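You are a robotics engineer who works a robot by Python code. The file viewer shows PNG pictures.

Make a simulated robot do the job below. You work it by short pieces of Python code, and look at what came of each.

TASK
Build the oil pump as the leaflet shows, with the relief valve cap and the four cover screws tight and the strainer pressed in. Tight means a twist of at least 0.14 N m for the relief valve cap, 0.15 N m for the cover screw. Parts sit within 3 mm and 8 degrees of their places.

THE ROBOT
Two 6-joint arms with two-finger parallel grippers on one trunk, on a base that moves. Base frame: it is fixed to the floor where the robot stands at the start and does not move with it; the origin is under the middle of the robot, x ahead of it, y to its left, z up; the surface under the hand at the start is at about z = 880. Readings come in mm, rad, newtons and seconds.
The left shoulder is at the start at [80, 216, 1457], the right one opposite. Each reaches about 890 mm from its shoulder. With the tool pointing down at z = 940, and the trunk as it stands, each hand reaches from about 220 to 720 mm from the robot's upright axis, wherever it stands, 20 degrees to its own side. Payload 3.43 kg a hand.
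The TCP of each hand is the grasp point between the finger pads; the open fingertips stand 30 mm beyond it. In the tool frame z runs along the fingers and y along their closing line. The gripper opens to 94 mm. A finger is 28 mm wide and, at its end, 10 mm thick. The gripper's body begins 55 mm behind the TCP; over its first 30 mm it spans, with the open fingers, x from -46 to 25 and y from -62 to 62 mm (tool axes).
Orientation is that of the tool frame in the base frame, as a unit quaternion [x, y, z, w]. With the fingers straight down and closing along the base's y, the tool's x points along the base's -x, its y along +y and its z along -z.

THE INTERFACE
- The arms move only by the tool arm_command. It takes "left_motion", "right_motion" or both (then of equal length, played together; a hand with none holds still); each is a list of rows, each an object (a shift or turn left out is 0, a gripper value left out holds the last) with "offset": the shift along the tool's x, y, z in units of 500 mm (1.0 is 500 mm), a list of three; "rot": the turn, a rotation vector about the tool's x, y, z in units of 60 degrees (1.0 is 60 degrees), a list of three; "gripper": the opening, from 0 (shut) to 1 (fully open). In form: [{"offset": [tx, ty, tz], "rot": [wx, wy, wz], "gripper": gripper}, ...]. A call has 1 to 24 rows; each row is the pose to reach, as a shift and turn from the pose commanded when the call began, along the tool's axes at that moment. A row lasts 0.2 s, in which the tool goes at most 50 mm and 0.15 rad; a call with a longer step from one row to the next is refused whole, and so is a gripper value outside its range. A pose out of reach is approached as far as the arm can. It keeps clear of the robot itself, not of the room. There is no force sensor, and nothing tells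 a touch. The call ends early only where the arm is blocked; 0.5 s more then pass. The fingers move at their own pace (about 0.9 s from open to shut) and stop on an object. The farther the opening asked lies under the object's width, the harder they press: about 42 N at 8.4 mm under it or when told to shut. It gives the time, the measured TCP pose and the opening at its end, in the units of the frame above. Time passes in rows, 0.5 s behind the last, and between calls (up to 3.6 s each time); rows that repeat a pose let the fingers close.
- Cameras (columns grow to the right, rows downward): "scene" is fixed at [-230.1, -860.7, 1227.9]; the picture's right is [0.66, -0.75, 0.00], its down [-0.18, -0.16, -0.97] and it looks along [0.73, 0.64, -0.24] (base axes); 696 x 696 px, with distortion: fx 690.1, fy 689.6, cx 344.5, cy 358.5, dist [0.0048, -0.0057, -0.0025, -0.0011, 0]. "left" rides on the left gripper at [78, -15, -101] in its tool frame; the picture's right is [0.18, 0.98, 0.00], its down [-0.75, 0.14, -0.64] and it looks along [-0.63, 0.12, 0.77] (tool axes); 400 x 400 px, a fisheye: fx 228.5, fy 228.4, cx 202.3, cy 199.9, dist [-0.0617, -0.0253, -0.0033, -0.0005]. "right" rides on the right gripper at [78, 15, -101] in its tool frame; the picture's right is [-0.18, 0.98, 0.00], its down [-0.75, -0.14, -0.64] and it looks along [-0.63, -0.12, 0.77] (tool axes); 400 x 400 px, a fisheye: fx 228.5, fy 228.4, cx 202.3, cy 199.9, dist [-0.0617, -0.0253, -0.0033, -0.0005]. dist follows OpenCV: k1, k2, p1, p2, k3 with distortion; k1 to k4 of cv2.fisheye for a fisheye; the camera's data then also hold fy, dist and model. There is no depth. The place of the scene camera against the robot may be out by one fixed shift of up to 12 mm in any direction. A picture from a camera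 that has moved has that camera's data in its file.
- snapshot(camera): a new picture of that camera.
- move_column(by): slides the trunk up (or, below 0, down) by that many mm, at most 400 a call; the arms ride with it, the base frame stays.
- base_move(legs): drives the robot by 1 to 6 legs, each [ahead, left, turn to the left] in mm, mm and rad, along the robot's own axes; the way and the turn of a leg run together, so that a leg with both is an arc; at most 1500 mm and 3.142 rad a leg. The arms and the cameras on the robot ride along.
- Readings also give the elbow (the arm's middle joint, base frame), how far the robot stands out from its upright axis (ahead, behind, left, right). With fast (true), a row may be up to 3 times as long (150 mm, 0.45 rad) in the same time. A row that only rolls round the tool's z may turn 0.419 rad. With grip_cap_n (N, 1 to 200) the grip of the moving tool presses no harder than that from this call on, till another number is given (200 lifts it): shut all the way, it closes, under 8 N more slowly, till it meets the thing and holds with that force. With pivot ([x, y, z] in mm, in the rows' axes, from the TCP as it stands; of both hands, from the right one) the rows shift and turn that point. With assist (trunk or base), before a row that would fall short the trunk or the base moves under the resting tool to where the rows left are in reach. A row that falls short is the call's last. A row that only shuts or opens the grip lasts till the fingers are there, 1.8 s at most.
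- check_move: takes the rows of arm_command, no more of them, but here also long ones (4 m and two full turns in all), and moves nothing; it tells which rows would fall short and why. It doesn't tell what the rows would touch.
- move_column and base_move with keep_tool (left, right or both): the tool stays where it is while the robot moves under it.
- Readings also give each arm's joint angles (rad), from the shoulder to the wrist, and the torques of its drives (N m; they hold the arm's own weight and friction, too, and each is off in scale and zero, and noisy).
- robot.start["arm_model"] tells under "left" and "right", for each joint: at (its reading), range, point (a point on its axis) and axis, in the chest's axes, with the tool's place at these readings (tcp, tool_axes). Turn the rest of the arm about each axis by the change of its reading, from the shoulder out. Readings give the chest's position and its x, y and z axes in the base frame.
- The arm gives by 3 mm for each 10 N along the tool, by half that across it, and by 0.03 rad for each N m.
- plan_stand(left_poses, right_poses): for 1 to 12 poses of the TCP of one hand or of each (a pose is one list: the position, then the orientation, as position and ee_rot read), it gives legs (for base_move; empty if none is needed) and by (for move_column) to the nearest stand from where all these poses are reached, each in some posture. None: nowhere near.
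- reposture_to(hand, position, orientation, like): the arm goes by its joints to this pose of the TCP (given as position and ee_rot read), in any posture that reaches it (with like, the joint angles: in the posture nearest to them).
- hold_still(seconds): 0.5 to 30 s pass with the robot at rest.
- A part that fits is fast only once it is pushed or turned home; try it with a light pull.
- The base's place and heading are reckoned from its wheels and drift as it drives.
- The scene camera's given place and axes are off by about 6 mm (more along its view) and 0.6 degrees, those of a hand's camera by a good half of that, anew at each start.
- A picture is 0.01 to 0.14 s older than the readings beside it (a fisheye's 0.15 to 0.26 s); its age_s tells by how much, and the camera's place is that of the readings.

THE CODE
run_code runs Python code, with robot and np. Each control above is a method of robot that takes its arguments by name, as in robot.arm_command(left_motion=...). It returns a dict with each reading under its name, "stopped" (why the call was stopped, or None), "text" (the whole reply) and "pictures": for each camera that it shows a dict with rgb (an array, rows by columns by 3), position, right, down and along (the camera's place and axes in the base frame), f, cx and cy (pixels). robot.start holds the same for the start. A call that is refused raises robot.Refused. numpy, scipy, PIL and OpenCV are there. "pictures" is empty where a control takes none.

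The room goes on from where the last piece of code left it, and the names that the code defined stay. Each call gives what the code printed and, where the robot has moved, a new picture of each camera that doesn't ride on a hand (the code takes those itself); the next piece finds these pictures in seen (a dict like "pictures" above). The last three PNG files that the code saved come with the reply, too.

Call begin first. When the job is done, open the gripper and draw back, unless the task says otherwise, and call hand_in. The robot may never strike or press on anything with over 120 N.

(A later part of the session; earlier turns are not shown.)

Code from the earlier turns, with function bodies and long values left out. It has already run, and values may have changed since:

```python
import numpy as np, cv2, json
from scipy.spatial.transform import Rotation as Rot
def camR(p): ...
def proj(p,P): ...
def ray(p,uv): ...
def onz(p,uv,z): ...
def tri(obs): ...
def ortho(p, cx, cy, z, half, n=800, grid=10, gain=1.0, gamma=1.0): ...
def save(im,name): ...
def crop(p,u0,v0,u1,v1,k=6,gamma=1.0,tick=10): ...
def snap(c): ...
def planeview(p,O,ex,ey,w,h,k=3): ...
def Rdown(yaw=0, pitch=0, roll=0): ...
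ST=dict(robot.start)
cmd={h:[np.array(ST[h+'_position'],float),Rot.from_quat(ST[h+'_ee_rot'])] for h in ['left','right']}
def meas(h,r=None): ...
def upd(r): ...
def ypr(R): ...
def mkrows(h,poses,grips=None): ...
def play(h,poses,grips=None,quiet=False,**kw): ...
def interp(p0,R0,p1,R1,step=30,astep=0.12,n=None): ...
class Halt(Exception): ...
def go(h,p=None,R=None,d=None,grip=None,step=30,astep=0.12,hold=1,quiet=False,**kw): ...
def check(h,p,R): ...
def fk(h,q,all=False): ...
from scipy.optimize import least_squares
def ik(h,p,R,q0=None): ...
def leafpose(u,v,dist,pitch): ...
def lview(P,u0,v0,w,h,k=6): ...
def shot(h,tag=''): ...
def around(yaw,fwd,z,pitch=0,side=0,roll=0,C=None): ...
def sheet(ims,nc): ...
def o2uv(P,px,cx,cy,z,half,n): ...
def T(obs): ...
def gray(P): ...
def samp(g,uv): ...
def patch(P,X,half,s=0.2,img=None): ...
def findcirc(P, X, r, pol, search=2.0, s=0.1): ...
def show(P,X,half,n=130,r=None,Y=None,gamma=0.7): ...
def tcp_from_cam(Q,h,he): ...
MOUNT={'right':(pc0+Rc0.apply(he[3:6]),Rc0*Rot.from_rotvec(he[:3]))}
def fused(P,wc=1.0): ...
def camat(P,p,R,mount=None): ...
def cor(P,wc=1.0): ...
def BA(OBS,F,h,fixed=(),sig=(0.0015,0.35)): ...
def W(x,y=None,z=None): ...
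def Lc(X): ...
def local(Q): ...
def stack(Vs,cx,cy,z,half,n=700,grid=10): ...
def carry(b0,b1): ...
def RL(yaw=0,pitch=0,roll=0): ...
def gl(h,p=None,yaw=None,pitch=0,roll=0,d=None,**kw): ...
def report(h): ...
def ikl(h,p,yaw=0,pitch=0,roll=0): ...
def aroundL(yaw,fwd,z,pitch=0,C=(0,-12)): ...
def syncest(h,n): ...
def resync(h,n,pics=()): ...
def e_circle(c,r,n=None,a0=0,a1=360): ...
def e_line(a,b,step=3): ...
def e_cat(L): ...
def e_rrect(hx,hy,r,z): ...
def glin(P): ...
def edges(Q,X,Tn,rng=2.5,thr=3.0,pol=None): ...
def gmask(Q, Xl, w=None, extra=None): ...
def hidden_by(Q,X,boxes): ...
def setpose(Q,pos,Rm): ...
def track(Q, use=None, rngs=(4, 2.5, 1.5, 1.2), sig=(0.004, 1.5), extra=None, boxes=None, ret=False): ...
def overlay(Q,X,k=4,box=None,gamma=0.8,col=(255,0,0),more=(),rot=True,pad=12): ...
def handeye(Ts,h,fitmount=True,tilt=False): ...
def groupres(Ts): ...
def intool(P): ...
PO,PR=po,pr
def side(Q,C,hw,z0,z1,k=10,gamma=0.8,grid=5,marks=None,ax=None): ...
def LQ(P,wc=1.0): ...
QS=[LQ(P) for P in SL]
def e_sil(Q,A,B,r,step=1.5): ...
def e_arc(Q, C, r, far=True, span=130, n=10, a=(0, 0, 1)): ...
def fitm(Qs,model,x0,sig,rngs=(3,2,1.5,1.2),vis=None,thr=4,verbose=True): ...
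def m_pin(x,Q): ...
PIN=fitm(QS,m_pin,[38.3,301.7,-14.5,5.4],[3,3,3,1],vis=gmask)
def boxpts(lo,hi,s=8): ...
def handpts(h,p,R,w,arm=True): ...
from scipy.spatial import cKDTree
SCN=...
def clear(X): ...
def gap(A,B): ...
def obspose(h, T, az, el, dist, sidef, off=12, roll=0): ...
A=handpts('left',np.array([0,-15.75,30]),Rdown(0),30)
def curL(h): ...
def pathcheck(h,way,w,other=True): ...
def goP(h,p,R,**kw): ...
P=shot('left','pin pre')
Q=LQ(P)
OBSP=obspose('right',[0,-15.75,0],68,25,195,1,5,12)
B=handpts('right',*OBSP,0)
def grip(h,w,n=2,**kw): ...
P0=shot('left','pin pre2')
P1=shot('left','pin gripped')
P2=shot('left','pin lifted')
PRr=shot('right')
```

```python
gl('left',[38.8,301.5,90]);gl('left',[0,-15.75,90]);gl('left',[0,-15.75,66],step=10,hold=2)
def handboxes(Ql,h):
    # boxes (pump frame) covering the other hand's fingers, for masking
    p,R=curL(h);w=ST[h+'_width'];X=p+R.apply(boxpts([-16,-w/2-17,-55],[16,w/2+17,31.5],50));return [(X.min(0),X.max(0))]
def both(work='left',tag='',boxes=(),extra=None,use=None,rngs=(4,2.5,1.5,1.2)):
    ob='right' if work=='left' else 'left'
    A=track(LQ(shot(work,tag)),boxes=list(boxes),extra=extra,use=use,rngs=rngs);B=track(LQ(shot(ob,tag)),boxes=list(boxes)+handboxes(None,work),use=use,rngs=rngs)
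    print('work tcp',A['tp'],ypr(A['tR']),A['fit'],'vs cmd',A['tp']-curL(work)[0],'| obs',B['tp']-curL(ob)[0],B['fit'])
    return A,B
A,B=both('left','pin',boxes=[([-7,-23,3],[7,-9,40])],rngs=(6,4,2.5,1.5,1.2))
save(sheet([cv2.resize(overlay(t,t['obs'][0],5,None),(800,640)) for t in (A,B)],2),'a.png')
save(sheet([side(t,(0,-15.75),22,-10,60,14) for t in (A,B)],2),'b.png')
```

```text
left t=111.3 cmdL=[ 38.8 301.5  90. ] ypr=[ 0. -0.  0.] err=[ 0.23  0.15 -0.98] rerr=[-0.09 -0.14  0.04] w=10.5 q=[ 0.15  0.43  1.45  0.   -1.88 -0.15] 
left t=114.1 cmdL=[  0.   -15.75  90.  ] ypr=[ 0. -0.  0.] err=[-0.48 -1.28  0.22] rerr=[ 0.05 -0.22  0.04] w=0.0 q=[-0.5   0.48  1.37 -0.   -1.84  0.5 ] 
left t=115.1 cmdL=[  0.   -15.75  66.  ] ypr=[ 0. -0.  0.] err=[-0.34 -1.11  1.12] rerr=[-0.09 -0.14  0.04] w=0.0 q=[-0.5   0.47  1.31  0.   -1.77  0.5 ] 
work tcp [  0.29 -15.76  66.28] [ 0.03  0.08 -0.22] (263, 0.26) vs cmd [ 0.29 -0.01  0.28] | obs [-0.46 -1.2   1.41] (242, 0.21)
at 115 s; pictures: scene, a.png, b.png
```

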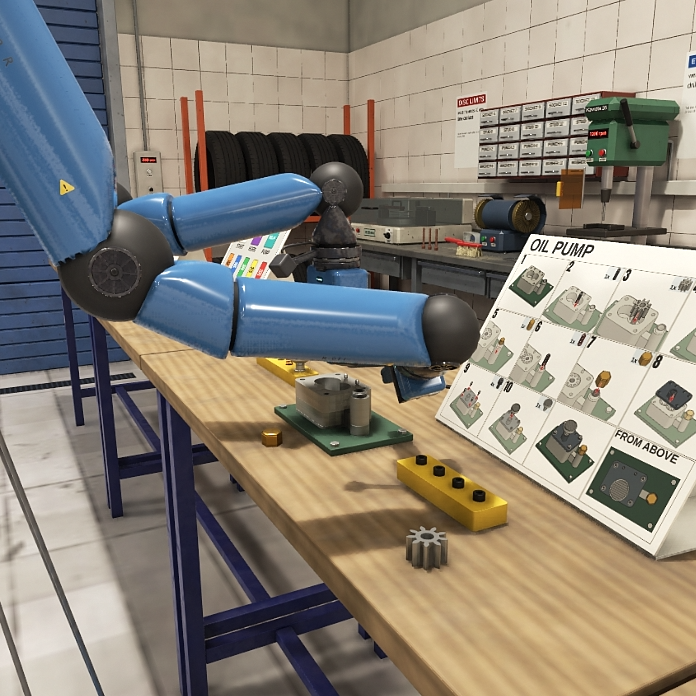

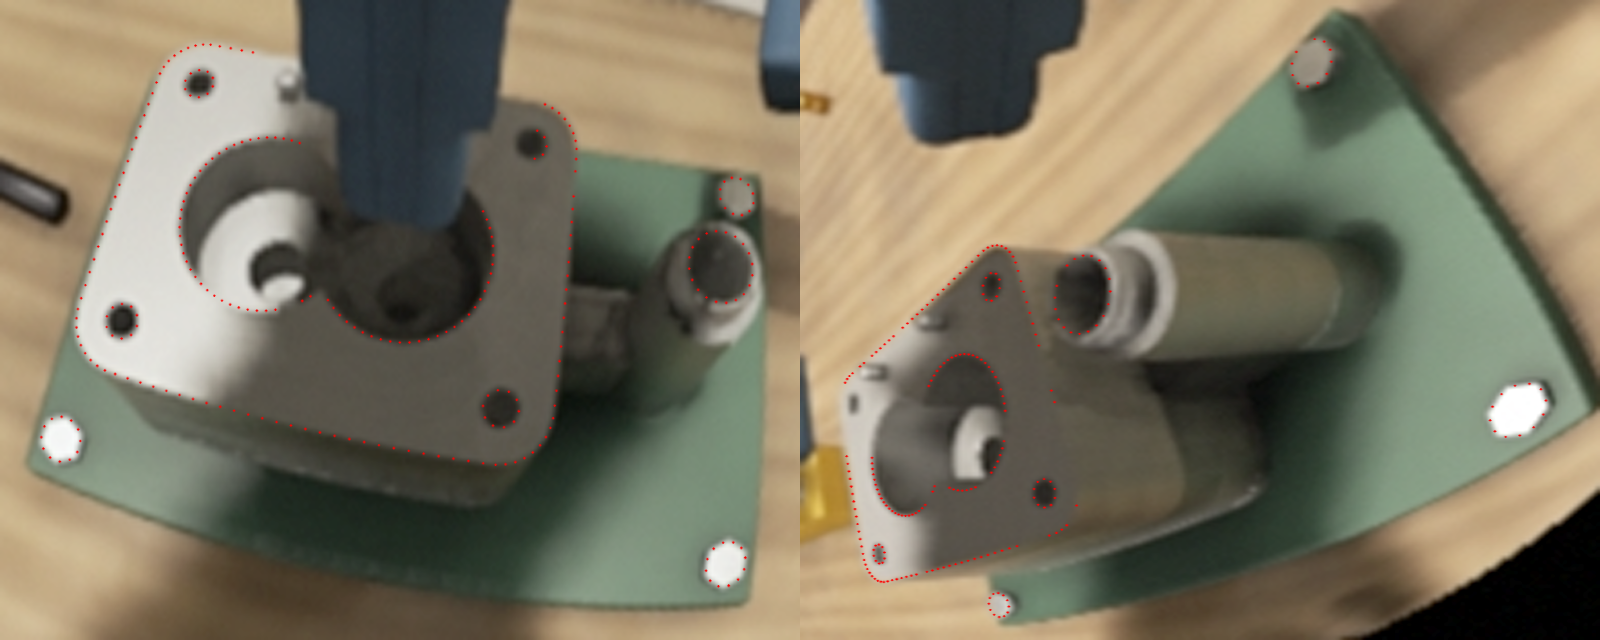

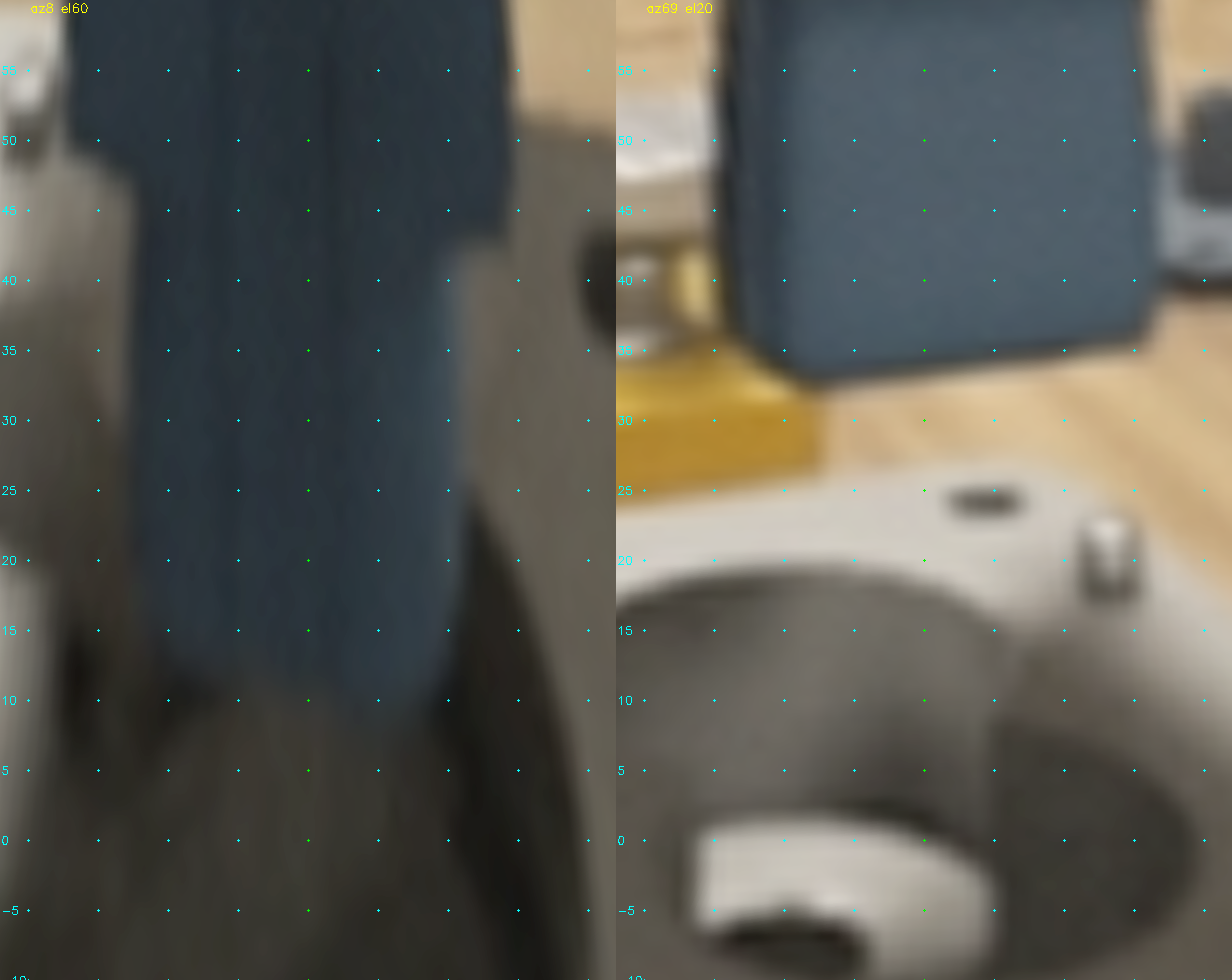

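```python
save(cv2.resize(A['rgb'][::-1,::-1],None,fx=2.5,fy=2.5,interpolation=cv2.INTER_CUBIC),'c.png')
gl('left',[20,90,90],0,grip=94)
P=shot('left');Q=LQ(P)
r=robot.hold_still(seconds=2);upd(r)
P2=shot('left');Q2=LQ(P2)
save(sheet([ortho(t,20,90,-50.5,70,520,10) for t in (A,Q,Q2)],3),'a.png')
save(cv2.resize(P2['rgb'][::-1,::-1],None,fx=2.5,fy=2.5,interpolation=cv2.INTER_CUBIC),'b.png')
```

```text
left t=116.6 cmdL=[20. 90. 90.] ypr=[ 0. -0.  0.] err=[-0.2  -0.75  1.02] rerr=[-0.22 -0.05  0.16] w=93.6 q=[-0.28  0.41  1.47  0.   -1.89  0.28]
at 119 s; pictures: scene, c.png, a.png, b.png
```

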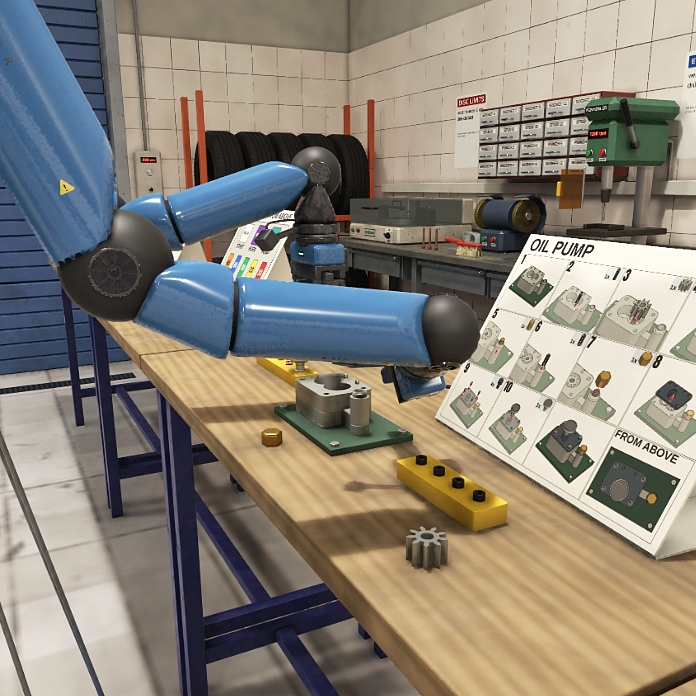

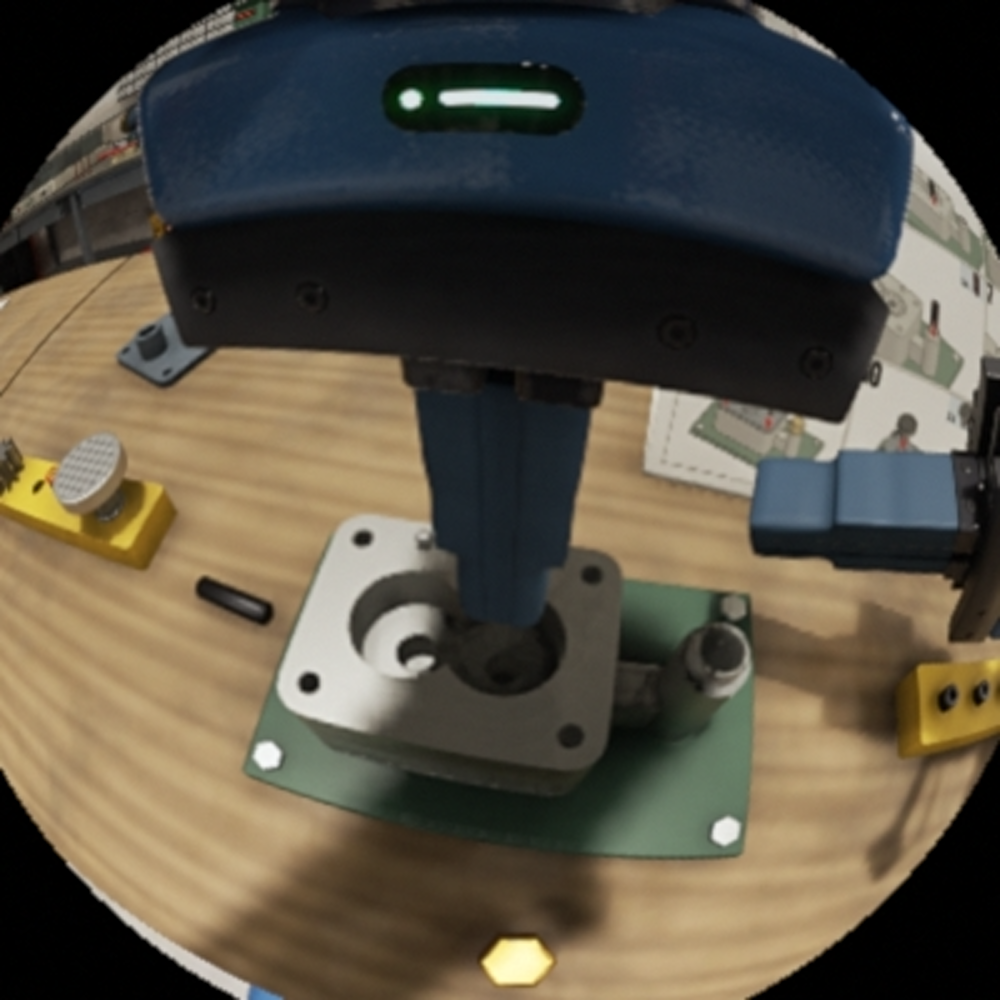

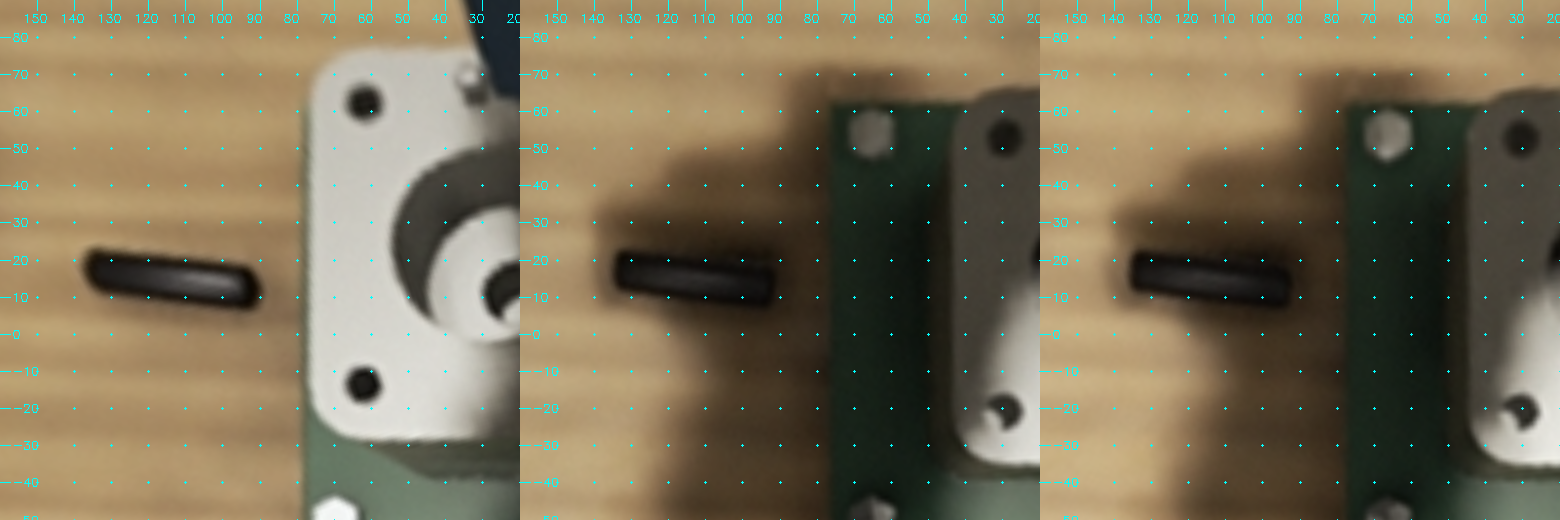

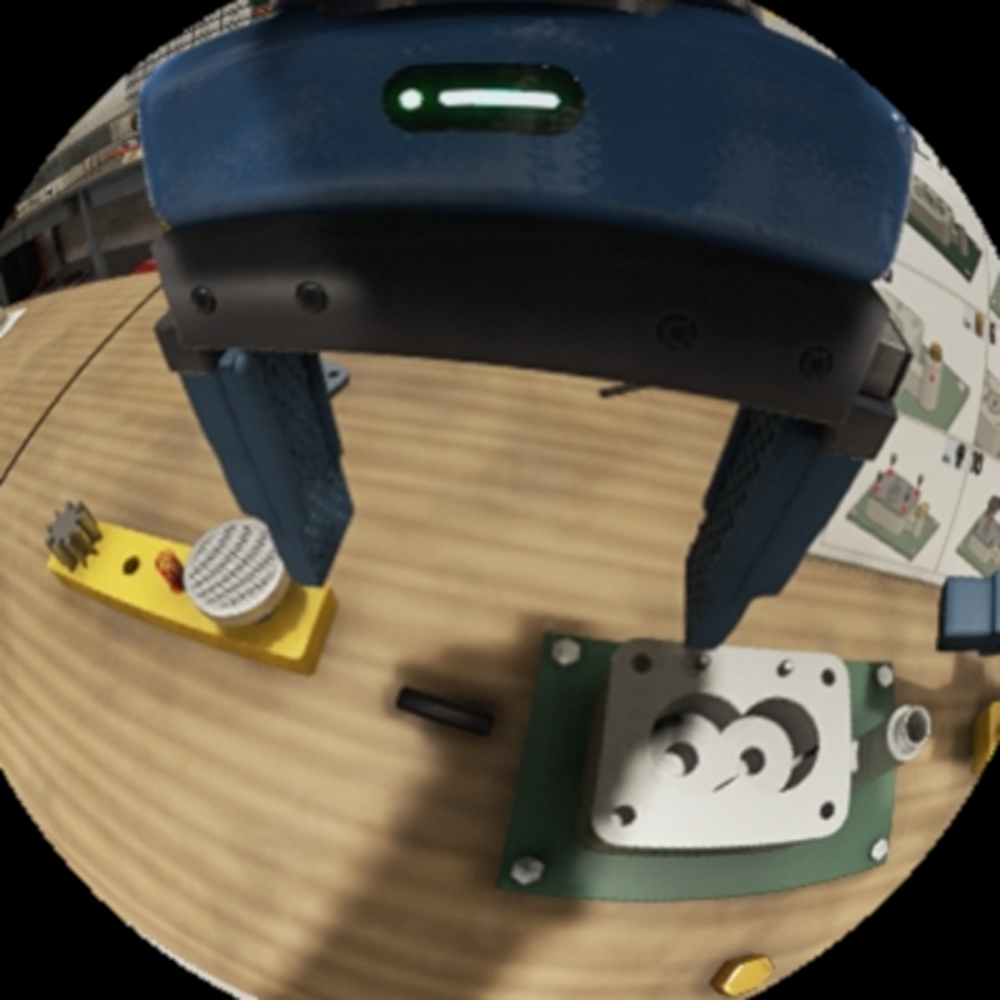

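```python
gl('left',[-28,0,70],0,grip=0);gl('left',[-28,0,36],step=10,hold=2)
for z in [33,31,30,29,28,27,26]:
    gl('left',[-28,0,z],quiet=True,hold=2)
    A=track(LQ(shot('left','touch'),0));print(z,A['tp'],ypr(A['tR']),A['fit'],Lc(meas('left')[0]),np.array(ST['left_joint torques'])[[1,3,5]])
B=track(LQ(shot('right','touch')),boxes=handboxes(None,'left'))
save(side(B,(-28,0),30,-10,50,14),'a.png')
gl('left',[-28,0,70],step=10)
```

```text
left t=120.0 cmdL=[-28.   0.  70.] ypr=[ 0. -0.  0.] err=[ 1.32 -0.88 -0.38] rerr=[ 0.16 -0.2   0.16] w=0.1 q=[-0.5   0.38  1.46 -0.   -1.84  0.5 ] 
left t=121.2 cmdL=[-28.   0.  36.] ypr=[ 0. -0.  0.] err=[ 1.44  1.67 -0.28] rerr=[ 0.16 -0.2   0.16] w=0.1 q=[-0.5   0.37  1.37 -0.   -1.74  0.49] 
33 [-27.59   0.58  32.69] [ 0.06 -0.13  0.06] (175, 0.25) [-27.84  -0.18  33.12] [15.96  5.26 -0.05]
31 [-27.26   0.46  30.99] [ 0.08 -0.04  0.05] (179, 0.23) [-26.25   0.17  29.82] [16.19  5.06  0.03]
30 [-27.63   0.72  30.7 ] [ 0.08 -0.   -0.04] (177, 0.12) [-26.59   0.46  29.82] [15.07  5.3  -0.23]
29 [-27.61   0.74  30.7 ] [ 0.09 -0.04 -0.06] (178, 0.12) [-26.59   0.46  29.82] [15.27  4.42  0.02]
28 [-27.57   0.72  30.67] [ 0.09 -0.08 -0.07] (177, 0.13) [-26.59   0.46  29.82] [14.35  4.43  0.26]
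27 [-27.59   0.73  30.66] [ 0.09 -0.06 -0.08] (177, 0.11) [-26.59   0.46  29.82] [13.51  3.71  0.3 ]
26 [-27.59   0.78  30.65] [ 0.06 -0.06 -0.12] (178, 0.12) [-26.59   0.46  29.82] [12.78  3.7   0.39]
left t=127.7 cmdL=[-28.   0.  70.] ypr=[ 0. -0.  0.] err=[-0.98  0.97 -1.08] rerr=[ 0.02 -0.11  0.16] w=0.1 q=[-0.5   0.38  1.46 -0.   -1.84  0.5 ]
at 128 s; pictures: scene, a.png
```

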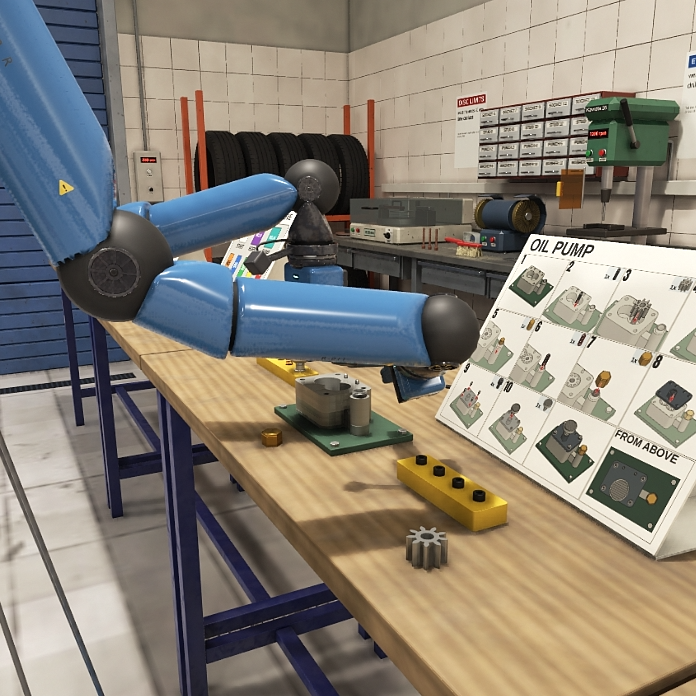

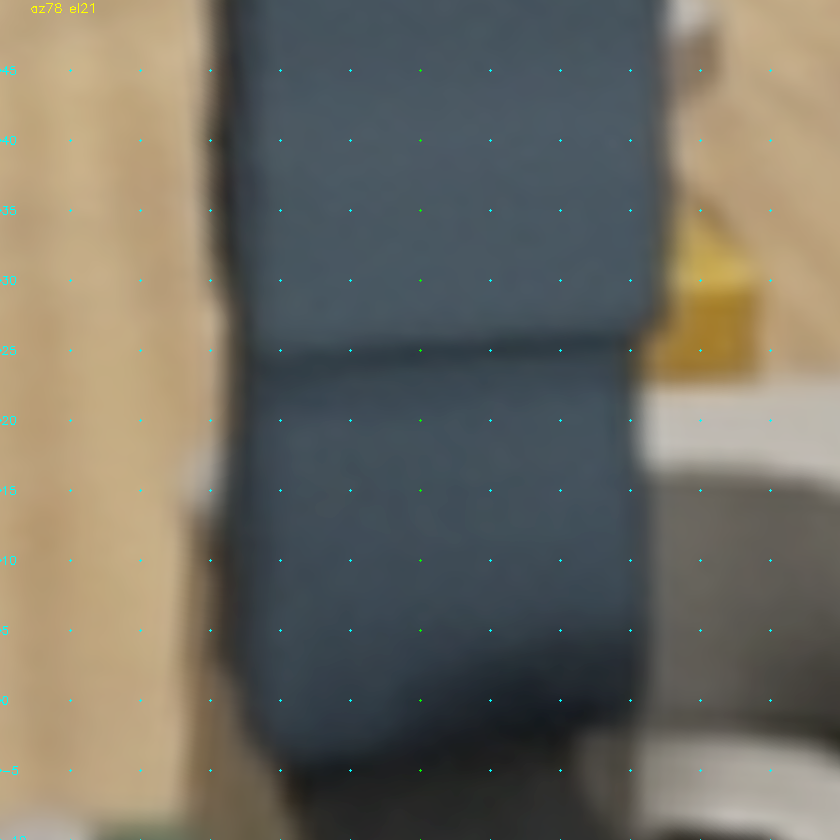

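```python
gl('left',[15,120,70],84,grip=40)
gl('left',[16,130,10],84,step=15,hold=2)
Pa=shot('left','pinlying');Qa=track(LQ(Pa));print(Qa['fit'],Qa['tp'],ypr(Qa['tR']))
gl('left',[16,130,-5],84,step=15,hold=2)
Pb=shot('left','pinlying');Qb=LQ(Pb)
def m_lying(x,Q):
    a=np.array([np.cos(np.radians(x[2])),np.sin(np.radians(x[2])),0]);c=np.array([x[0],x[1],x[5]])
    return e_cat([e_sil(Q,c-a*(x[3]/2-3),c+a*(x[3]/2-3),x[4],14),e_arc(Q,c+a*(x[3]/2),x[4]-1,False,100,5,a)])
xl=fitm([Qa,Qb,Q2],m_lying,[15,113.5,84,43,5.5,-50.5],[3,3,5,.1,.5,.1])
save(sheet([ortho(t,15,113,-50.5,35,700,5,gamma=0.55) for t in (Qa,Qb)],2),'a.png')
save(cv2.resize(Pb['rgb'][::-1,::-1],None,fx=2.5,fy=2.5,interpolation=cv2.INTER_CUBIC),'b.png')
```

```text
left t=130.2 cmdL=[ 15. 120.  70.] ypr=[84. -0.  0.] err=[-0.94  0.17 -0.18] rerr=[-0.04 -0.25  0.34] w=40.0 q=[-0.23  0.36  1.48 -0.   -1.84  1.7 ] 
left t=131.7 cmdL=[ 16. 130.  10.] ypr=[84. -0.  0.] err=[-0.93 -0.17  0.12] rerr=[ 0.05 -0.32  0.08] w=40.0 q=[-0.21  0.35  1.32 -0.   -1.66  1.68] 
(116, 0.23) [ 15.67 129.31  10.02] [84.05  0.2  -0.16]
left t=132.4 cmdL=[ 16. 130.  -5.] ypr=[84. -0.  0.] err=[ 0.23  0.43 -0.78] rerr=[ 0.05 -0.32  0.08] w=40.0 q=[-0.21  0.35  1.26 -0.   -1.61  1.68] 
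fit [ 15.12 114.45  82.42  43.     5.35 -52.18] sd [0.07 0.2  0.33 0.1  0.07 0.32] n [26, 25, 32] res 0.17
at 132 s; pictures: scene, a.png, b.png
```

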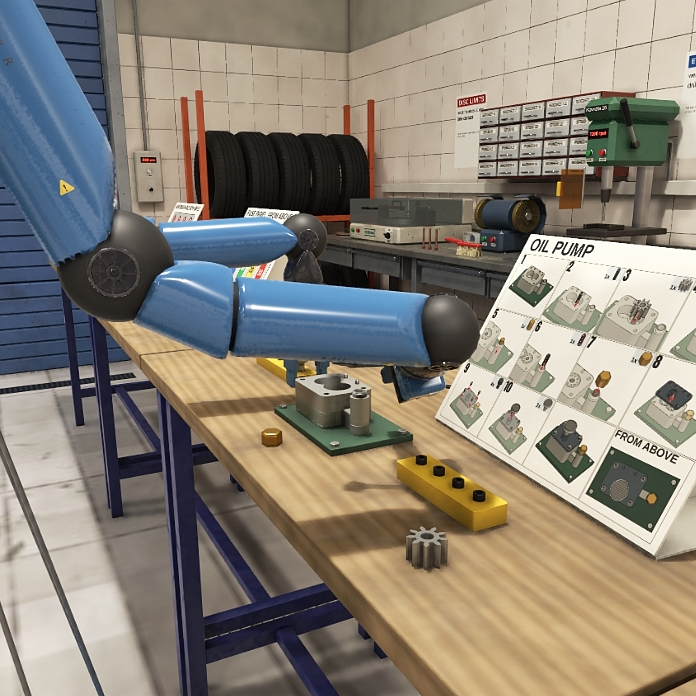

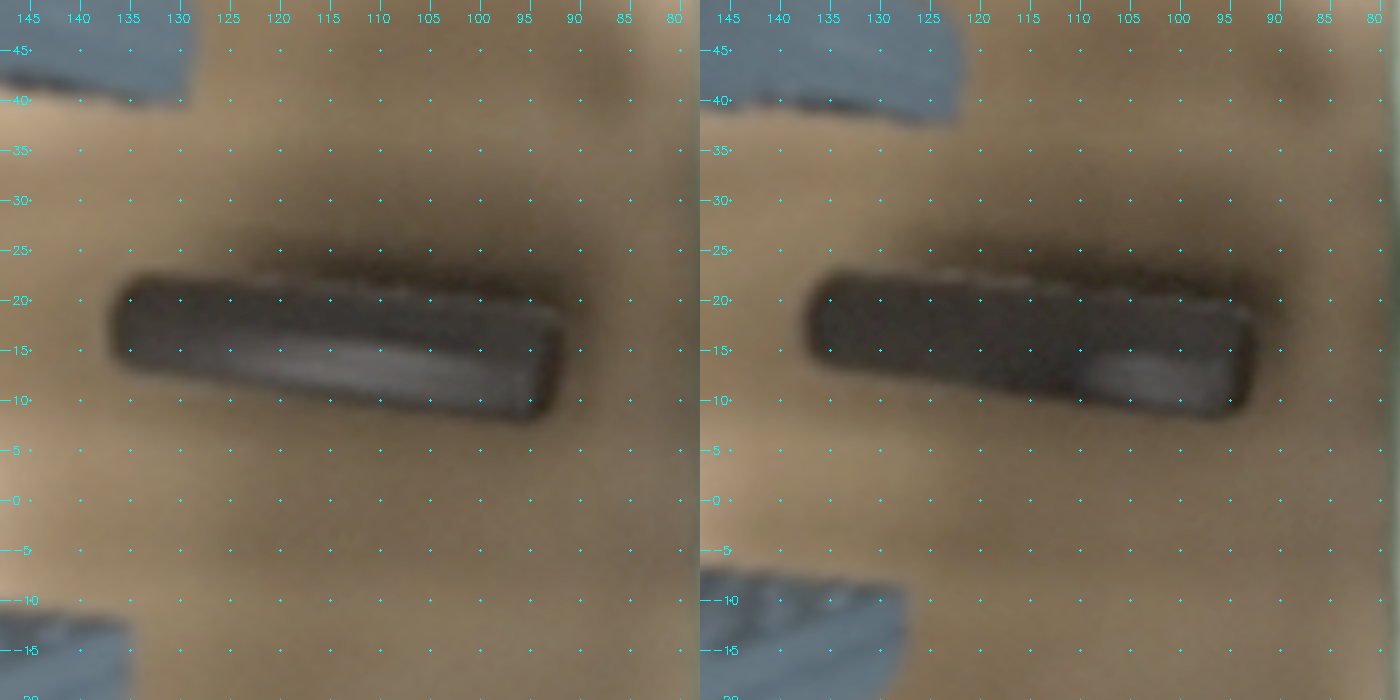

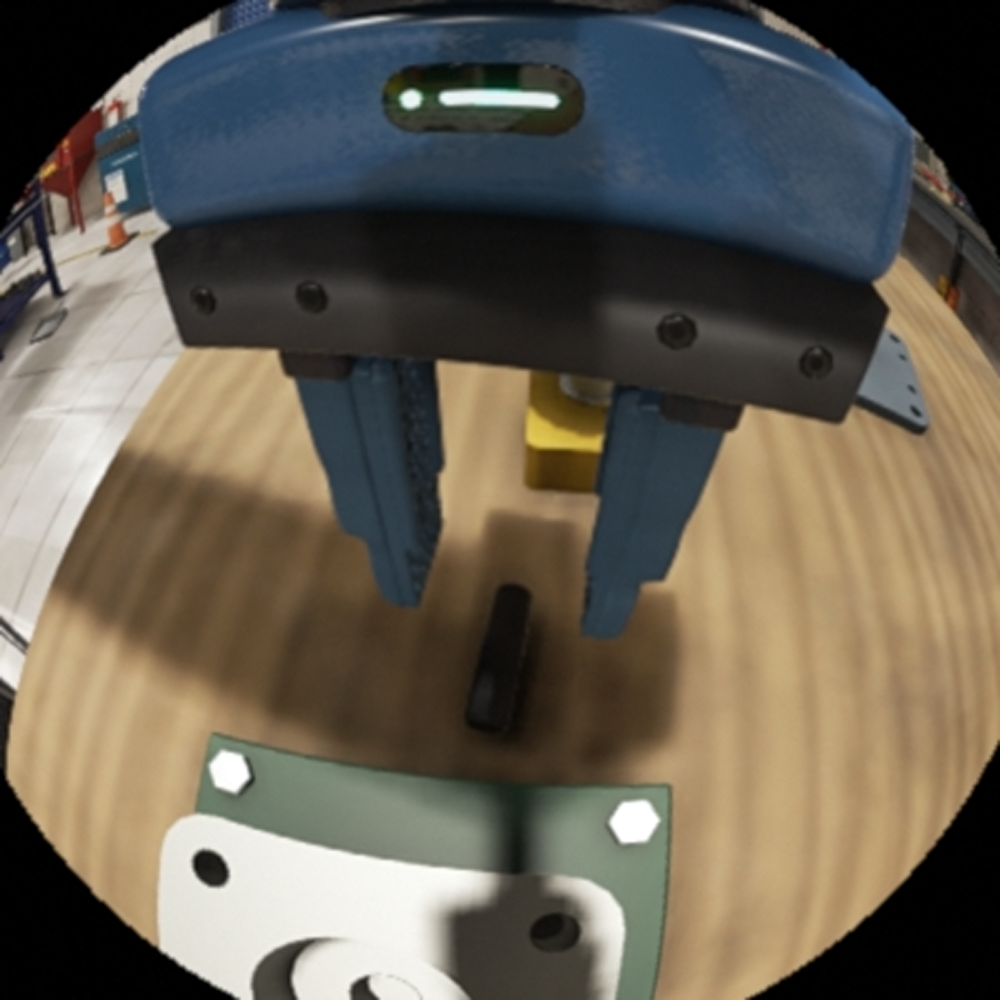

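```python
a=np.array([np.cos(np.radians(82.4)),np.sin(np.radians(82.4))]);g=np.array([15.1,114.3])+12.5*a
gl('left',[g[0],g[1],-15],82.4,grip=26,step=10)
for z in [-22,-24,-25,-26,-27,-28]:
    gl('left',[g[0],g[1],z],quiet=True,hold=2)
    A=track(LQ(shot('left','touch'),0));print(z,A['tp'],ypr(A['tR']),A['fit'],Lc(meas('left')[0]),np.array(ST['left_joint torques'])[[1,3,5]])
save(cv2.resize(A['rgb'][::-1,::-1],None,fx=2.5,fy=2.5,interpolation=cv2.INTER_CUBIC),'b.png')
```

```text
left t=133.5 cmdL=[ 16.75 126.69 -15.  ] ypr=[82.4 -0.   0. ] err=[ 0.26 -0.17 -0.28] rerr=[ 0.2  -0.3  -0.06] w=26.0 q=[-0.22  0.36  1.22 -0.   -1.58  1.65] 
-22 [ 16.89 126.19 -21.3 ] [82.4   0.22 -0.2 ] (103, 0.27) [ 17.04 126.97 -22.28] [15.78  5.08 -0.07]
-24 [ 17.04 126.26 -23.09] [82.42  0.3  -0.12] (101, 0.29) [ 16.26 127.29 -23.18] [16.13  5.46 -0.03]
-25 [ 17.44 126.19 -24.45] [82.38  0.25 -0.18] (100, 0.3) [ 17.92 126.69 -25.58] [15.72  5.02 -0.02]
-26 [ 16.61 126.66 -25.87] [82.4   0.23 -0.09] (100, 0.28) [ 16.91 127.02 -25.58] [16.84  5.38 -0.03]
-27 [ 16.94 126.63 -26.12] [82.4   0.25 -0.15] (100, 0.29) [ 16.07 126.45 -28.08] [16.73  4.98 -0.01]
-28 [ 16.85 125.77 -27.16] [82.4   0.21 -0.22] (99, 0.27) [ 16.47 127.81 -27.98] [15.53  4.51 -0.12]
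at 138 s; pictures: scene, b.png
```

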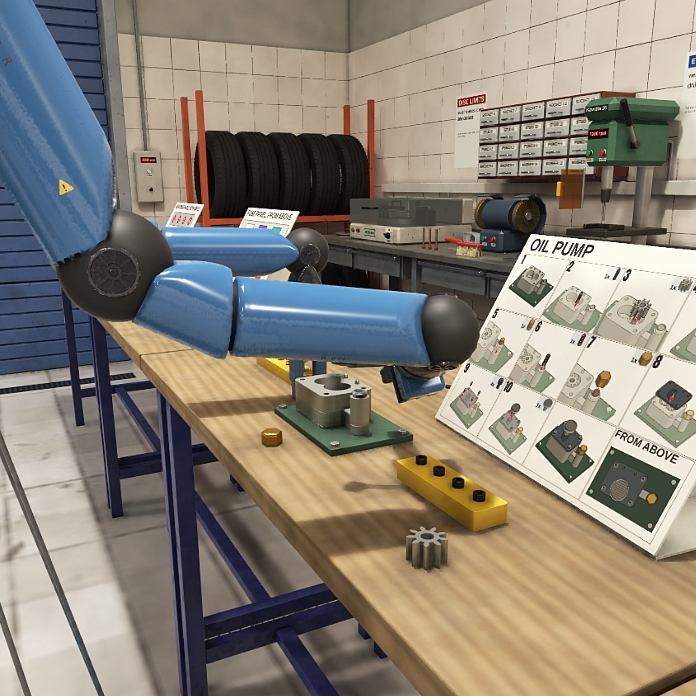

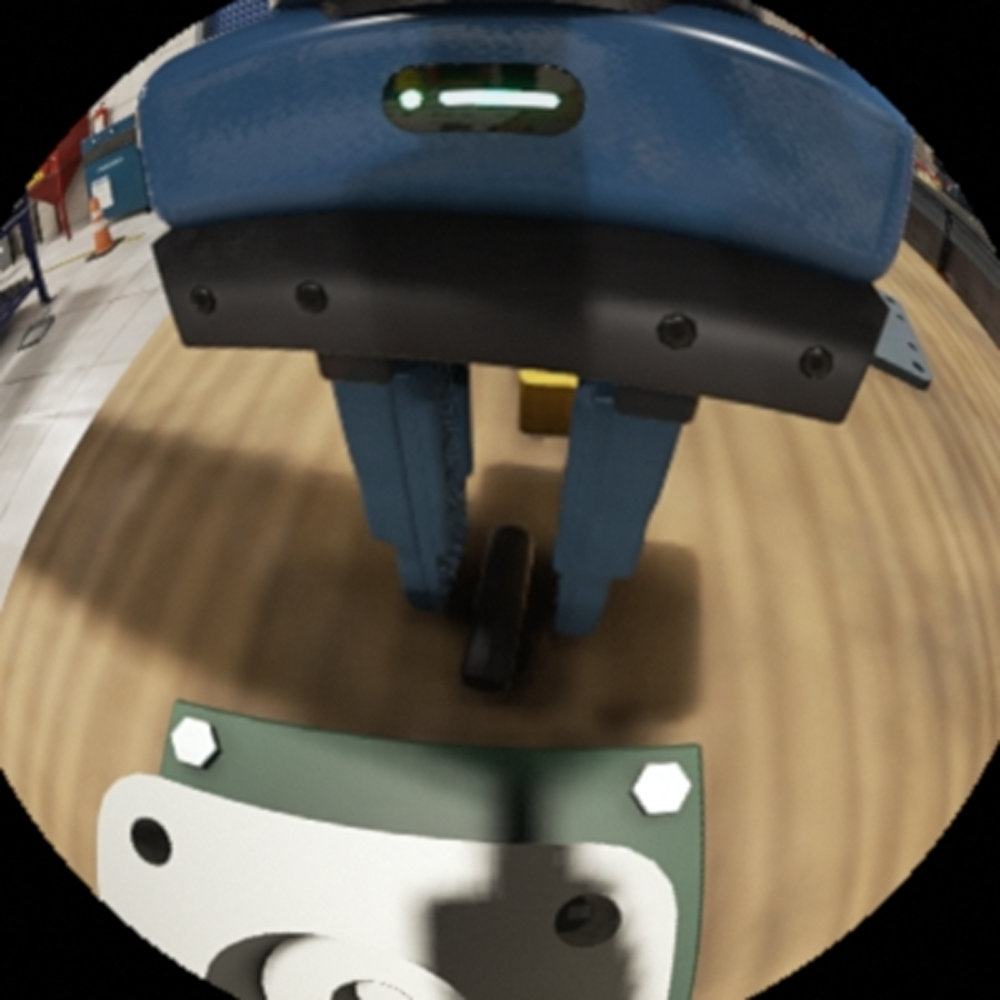

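```python
for z in [-29,-30]:
    gl('left',[g[0],g[1],z],quiet=True,hold=2)
    A=track(LQ(shot('left','touch'),0));print(z,A['tp'],ypr(A['tR']),A['fit'],Lc(meas('left')[0]),np.array(ST['left_joint torques'])[[1,3,5]])
gl('left',[g[0],g[1],-27],quiet=True,hold=2)
grip('left',0,4,grip_cap_n=15)
T=[shot('left')]
gl('left',d=[0,0,5],step=3);T.append(shot('left'))
upd(robot.hold_still(seconds=10));report('left');T.append(shot('left'))
for i in range(2):
    gl('left',d=[-40,0,0],step=15,quiet=True);gl('left',d=[40,0,0],step=15)
T.append(shot('left'))
save(sheet([crop(P,165,105,240,200,5,0.55,0)[::-1,::-1] for P in T],4),'a.png')
```

```text
-29 [ 16.86 125.79 -27.22] [82.41  0.17 -0.14] (99, 0.29) [ 16.56 127.85 -28.08] [15.39  4.52 -0.01]
-30 [ 16.91 125.8  -27.17] [82.41  0.15 -0.18] (101, 0.28) [ 16.65 127.89 -28.08] [14.18  3.71  0.34]
left t=142.1 cmdL=[ 16.75 126.69 -27.  ] ypr=[82.4 -0.   0. ] err=[ 0.6  -0.46 -0.48] rerr=[-0.02  0.16 -0.06] w=11.2 q=[-0.21  0.37  1.17  0.   -1.54  1.65] 
left t=143.0 cmdL=[ 16.75 126.69 -22.  ] ypr=[82.4 -0.   0. ] err=[ 0.27 -0.7  -0.18] rerr=[-0.   -0.   -0.06] w=11.2 q=[-0.22  0.37  1.19  0.   -1.56  1.65] 
left t=153.0 cmdL=[ 16.75 126.69 -22.  ] ypr=[82.4 -0.   0. ] err=[ 0.23 -0.61 -0.28] rerr=[-0.02  0.16 -0.06] w=11.2 q=[-0.22  0.37  1.19  0.   -1.56  1.65] 
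left t=155.4 cmdL=[ 16.75 126.69 -22.  ] ypr=[82.4 -0.   0. ] err=[ 0.47  0.36 -0.58] rerr=[-0.02  0.16 -0.06] w=11.2 q=[-0.22  0.37  1.19  0.   -1.56  1.65] 
left t=157.4 cmdL=[ 16.75 126.69 -22.  ] ypr=[82.4 -0.   0. ] err=[-0.97  0.94 -0.58] rerr=[-0.02  0.16 -0.06] w=11.2 q=[-0.22  0.37  1.19  0.   -1.56  1.65]
at 157 s; pictures: scene, a.png
```

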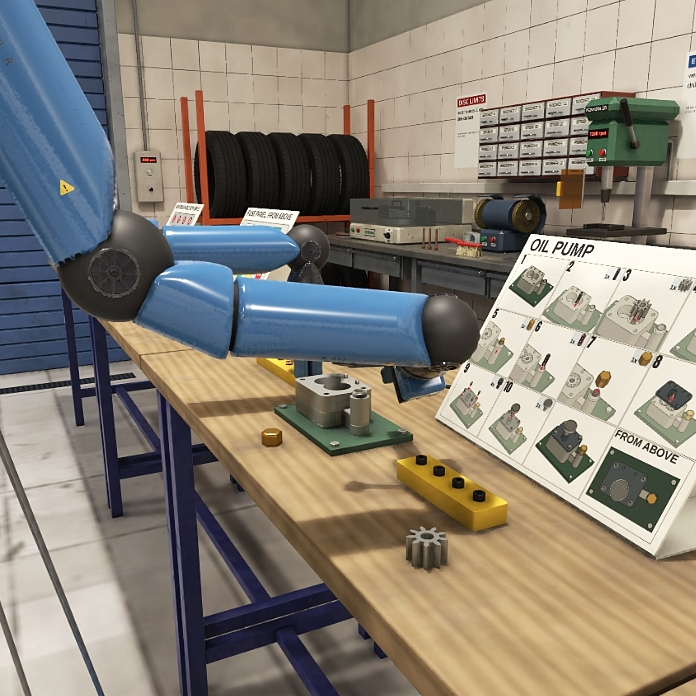

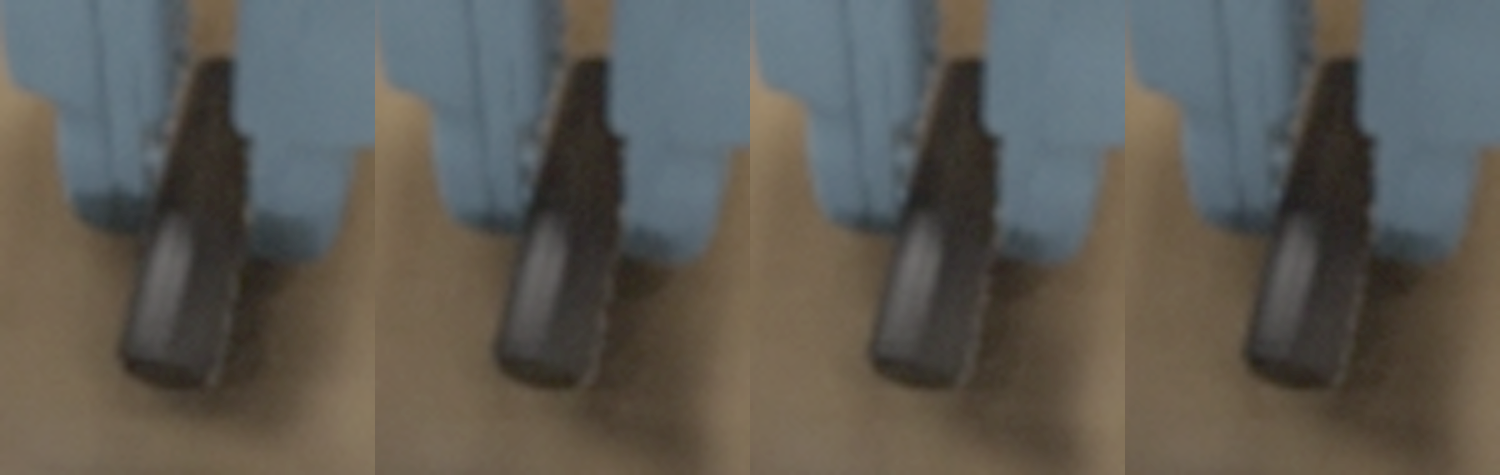

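```python
RLh=Rdown(90,-45);pinC=np.array([20,125,15.])     # pin centre at the handover
pLh=pinC-RLh.apply([12.5,0,25.2])
zr=-RLh.apply([1,0,0]);xr=np.array([-1.,0,0]);RRh=Rot.from_matrix(np.array([xr,np.cross(zr,xr),zr]).T)
pRh=pinC-zr*(21.5-13+30)
print(pLh,pRh,ypr(RRh))
A_=handpts('left',pLh,RLh,11);B_=handpts('right',pRh,RRh,30);print(clear(A_),clear(B_),gap(A_,B_))
pathcheck('left',[(curL('left')[0]+[0,0,50],curL('left')[1]),(pLh,RLh)],11)
pathcheck('right',[([30,-140,100],OBSP[1]),(pRh-zr*60,RRh),(pRh-zr*22,RRh)],30)
```

```text
[ 20.   151.66  23.98] [20.   97.78 42.22] [ 0. -0. 45.]
{'rackL': 26} {'body': 25} 7.0
path left joint margin 0.29 gap to other 113.5 {'table': 28, 'plate': 38, 'rackL': 26} q end [ 0.14  0.37  0.    1.15  0.78 -1.63  1.43]
path right joint margin 0.44 gap to other 0.4 {'tower': 22, 'body': 29} q end [-0.28  0.4   0.    1.2   0.76 -1.39  0.23]
at 157 s; pictures: none, as the robot has not moved
```

```python
gl('left',d=[0,0,40],step=12);goP('left',pLh,RLh,step=12,astep=0.08,hold=2)
pathcheck('right',[([30,-140,100],OBSP[1]),(pRh-zr*60,RRh),(pRh-zr*22,RRh)],30)
assert ST['left_width']>10
goP('right',[30,-140,100],OBSP[1],grip=30);goP('right',pRh-zr*60,RRh);goP('right',pRh-zr*22,RRh,step=10,hold=2)
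Pl=shot('left');Pr=shot('right')
save(sheet([crop(P,130,70,270,220,6,0.7,0)[::-1,::-1] for P in (Pl,Pr)],2),'a.png')
```

```text
left t=158.6 cmdL=[ 16.75 126.69  18.  ] ypr=[82.4 -0.   0. ] err=[-0.28 -0.18 -0.18] rerr=[-0.   -0.   -0.06] w=11.2 q=[-0.22  0.36  1.33  0.   -1.69  1.65] 
left t=161.5 cmdL=[ 20.   151.66  23.98] ypr=[ 90. -45.  -0.] err=[ 0.92 -1.31 -0.16] rerr=[-0.31  0.09  0.35] w=11.2 q=[ 0.14  0.36  1.15  0.78 -1.63  1.43] 
path right joint margin 0.44 gap to other 29.0 {'tower': 22, 'body': 29} q end [-0.28  0.4   0.    1.2   0.76 -1.39  0.23]
right t=162.5 cmdL=[  30. -140.  100.] ypr=[-12.3    8.68  63.74] err=[-0.65 -0.27  0.22] rerr=[-0.09 -0.02  0.23] w=30.2 q=[ 0.26  0.25  1.39  1.11 -1.57 -0.1 ] 
right t=164.6 cmdL=[20.   55.35 84.65] ypr=[ 0. -0. 45.] err=[ 0.31 -1.08 -0.23] rerr=[ 0.07 -0.48  0.08] w=30.2 q=[-0.23  0.37  1.33  0.76 -1.5   0.25] 
right t=166.0 cmdL=[20.   82.22 57.78] ypr=[ 0. -0. 45.] err=[-0.8   0.26  0.34] rerr=[ 0.07 -0.48  0.08] w=30.2 q=[-0.28  0.39  1.22  0.76 -1.39  0.23]
at 166 s; pictures: scene, a.png
```

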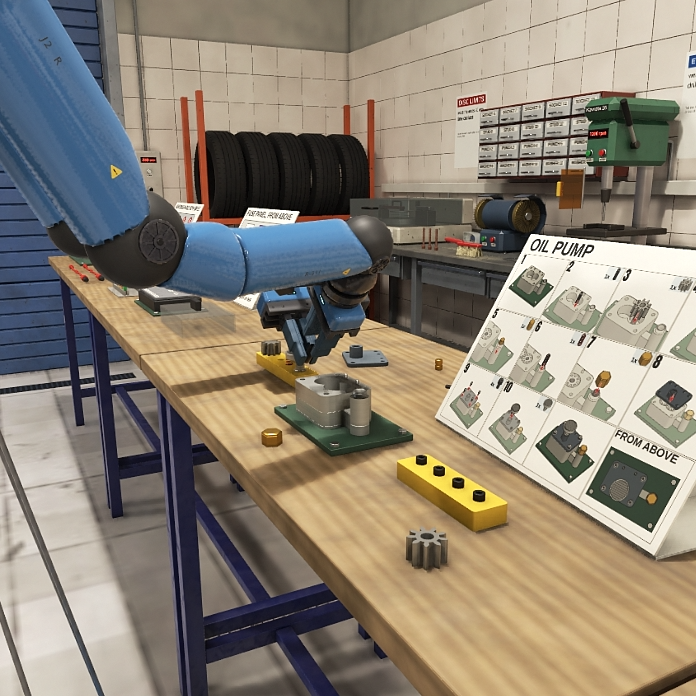

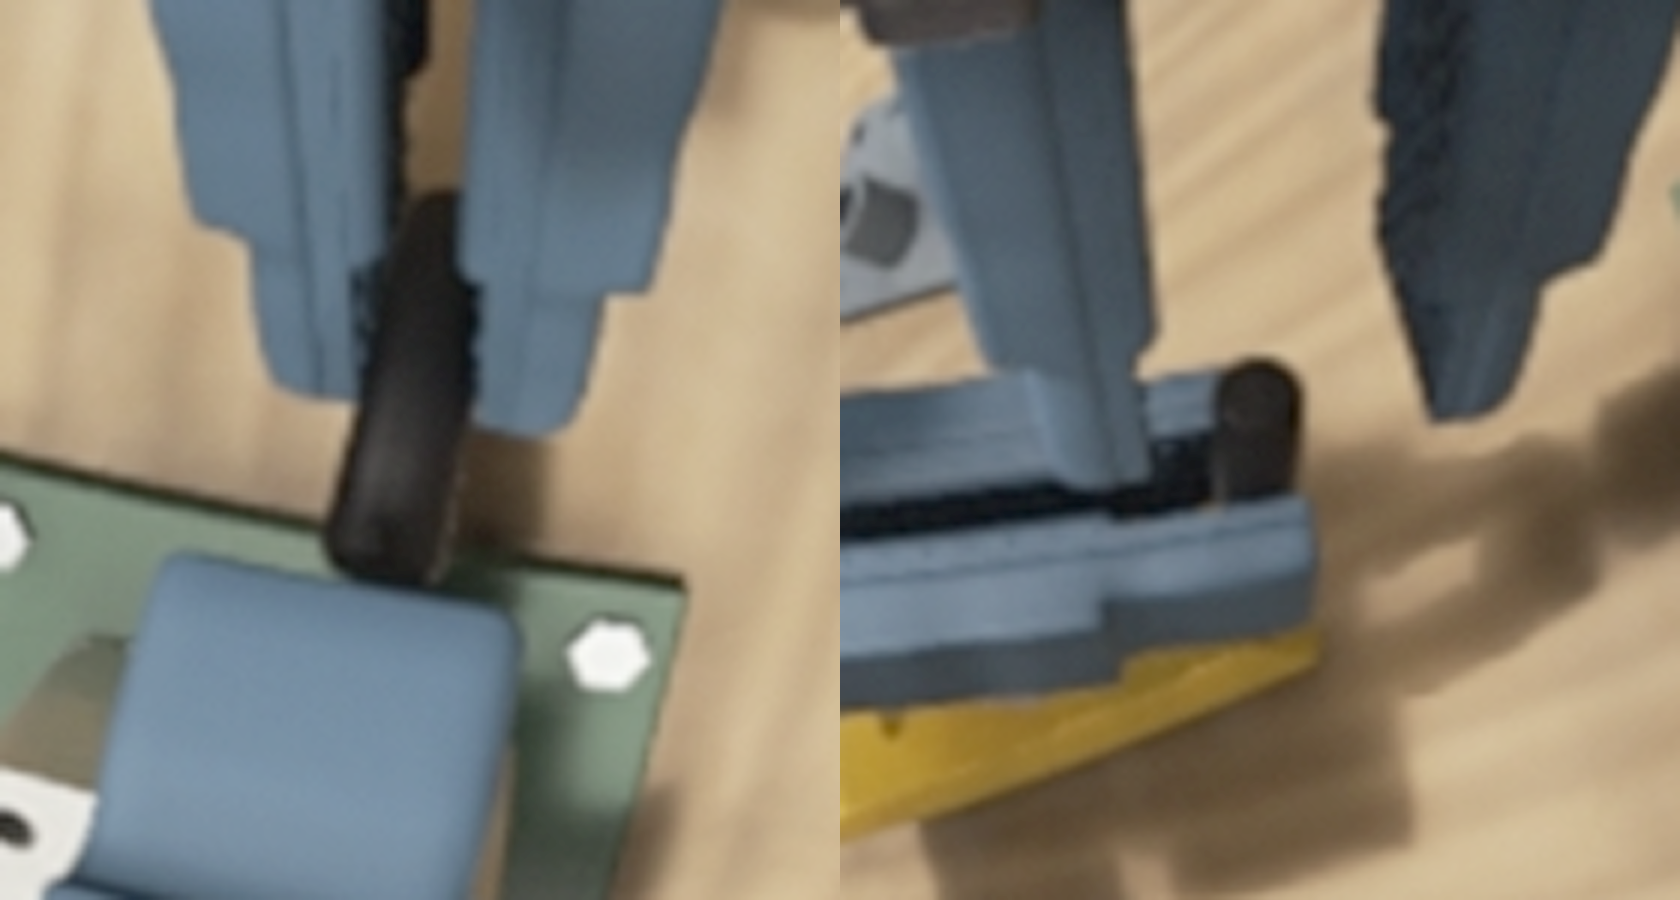

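```python
Qt=intool(Pr)
def m_pin_tool(x,Q): return e_cat([e_sil(Q,[x[0],x[1],x[2]+2],[x[0],x[1],x[2]+15],x[3]),e_arc(Q,[x[0],x[1],x[2]+0.5],x[3]-0.5,True)])
xt=fitm([Qt],m_pin_tool,[0,0,39,5.6],[0.01,3,3,0.5],rngs=(5,3,2,1.5))
Qt2=intool(Pl)
def m_pin_l(x,Q): return e_cat([e_sil(Q,[x[0]-3,x[1],x[2]],[x[0]-18,x[1],x[2]],x[3]),e_sil(Q,[x[0]-19,x[1],x[2]],[x[0]-40,x[1],x[2]],x[3],12)])
X,_=m_pin_l([34,0,25.2,5.6],Qt2)
save(np.hstack([overlay(Qt,m_pin_tool(xt,Qt)[0],10,(170,110,230,200),0.6),overlay(Qt2,np.vstack([X,e_arc(Qt2,[34,0,25.2],4.6,False,360,20,[1,0,0])[0]]),10,(175,110,235,200),0.6)]),'a.png')
```

```text
fit [ 0.    0.72 40.87  5.76] sd [0.01 0.05 0.19 0.06] n [23] res 0.17
at 166 s; pictures: a.png
```

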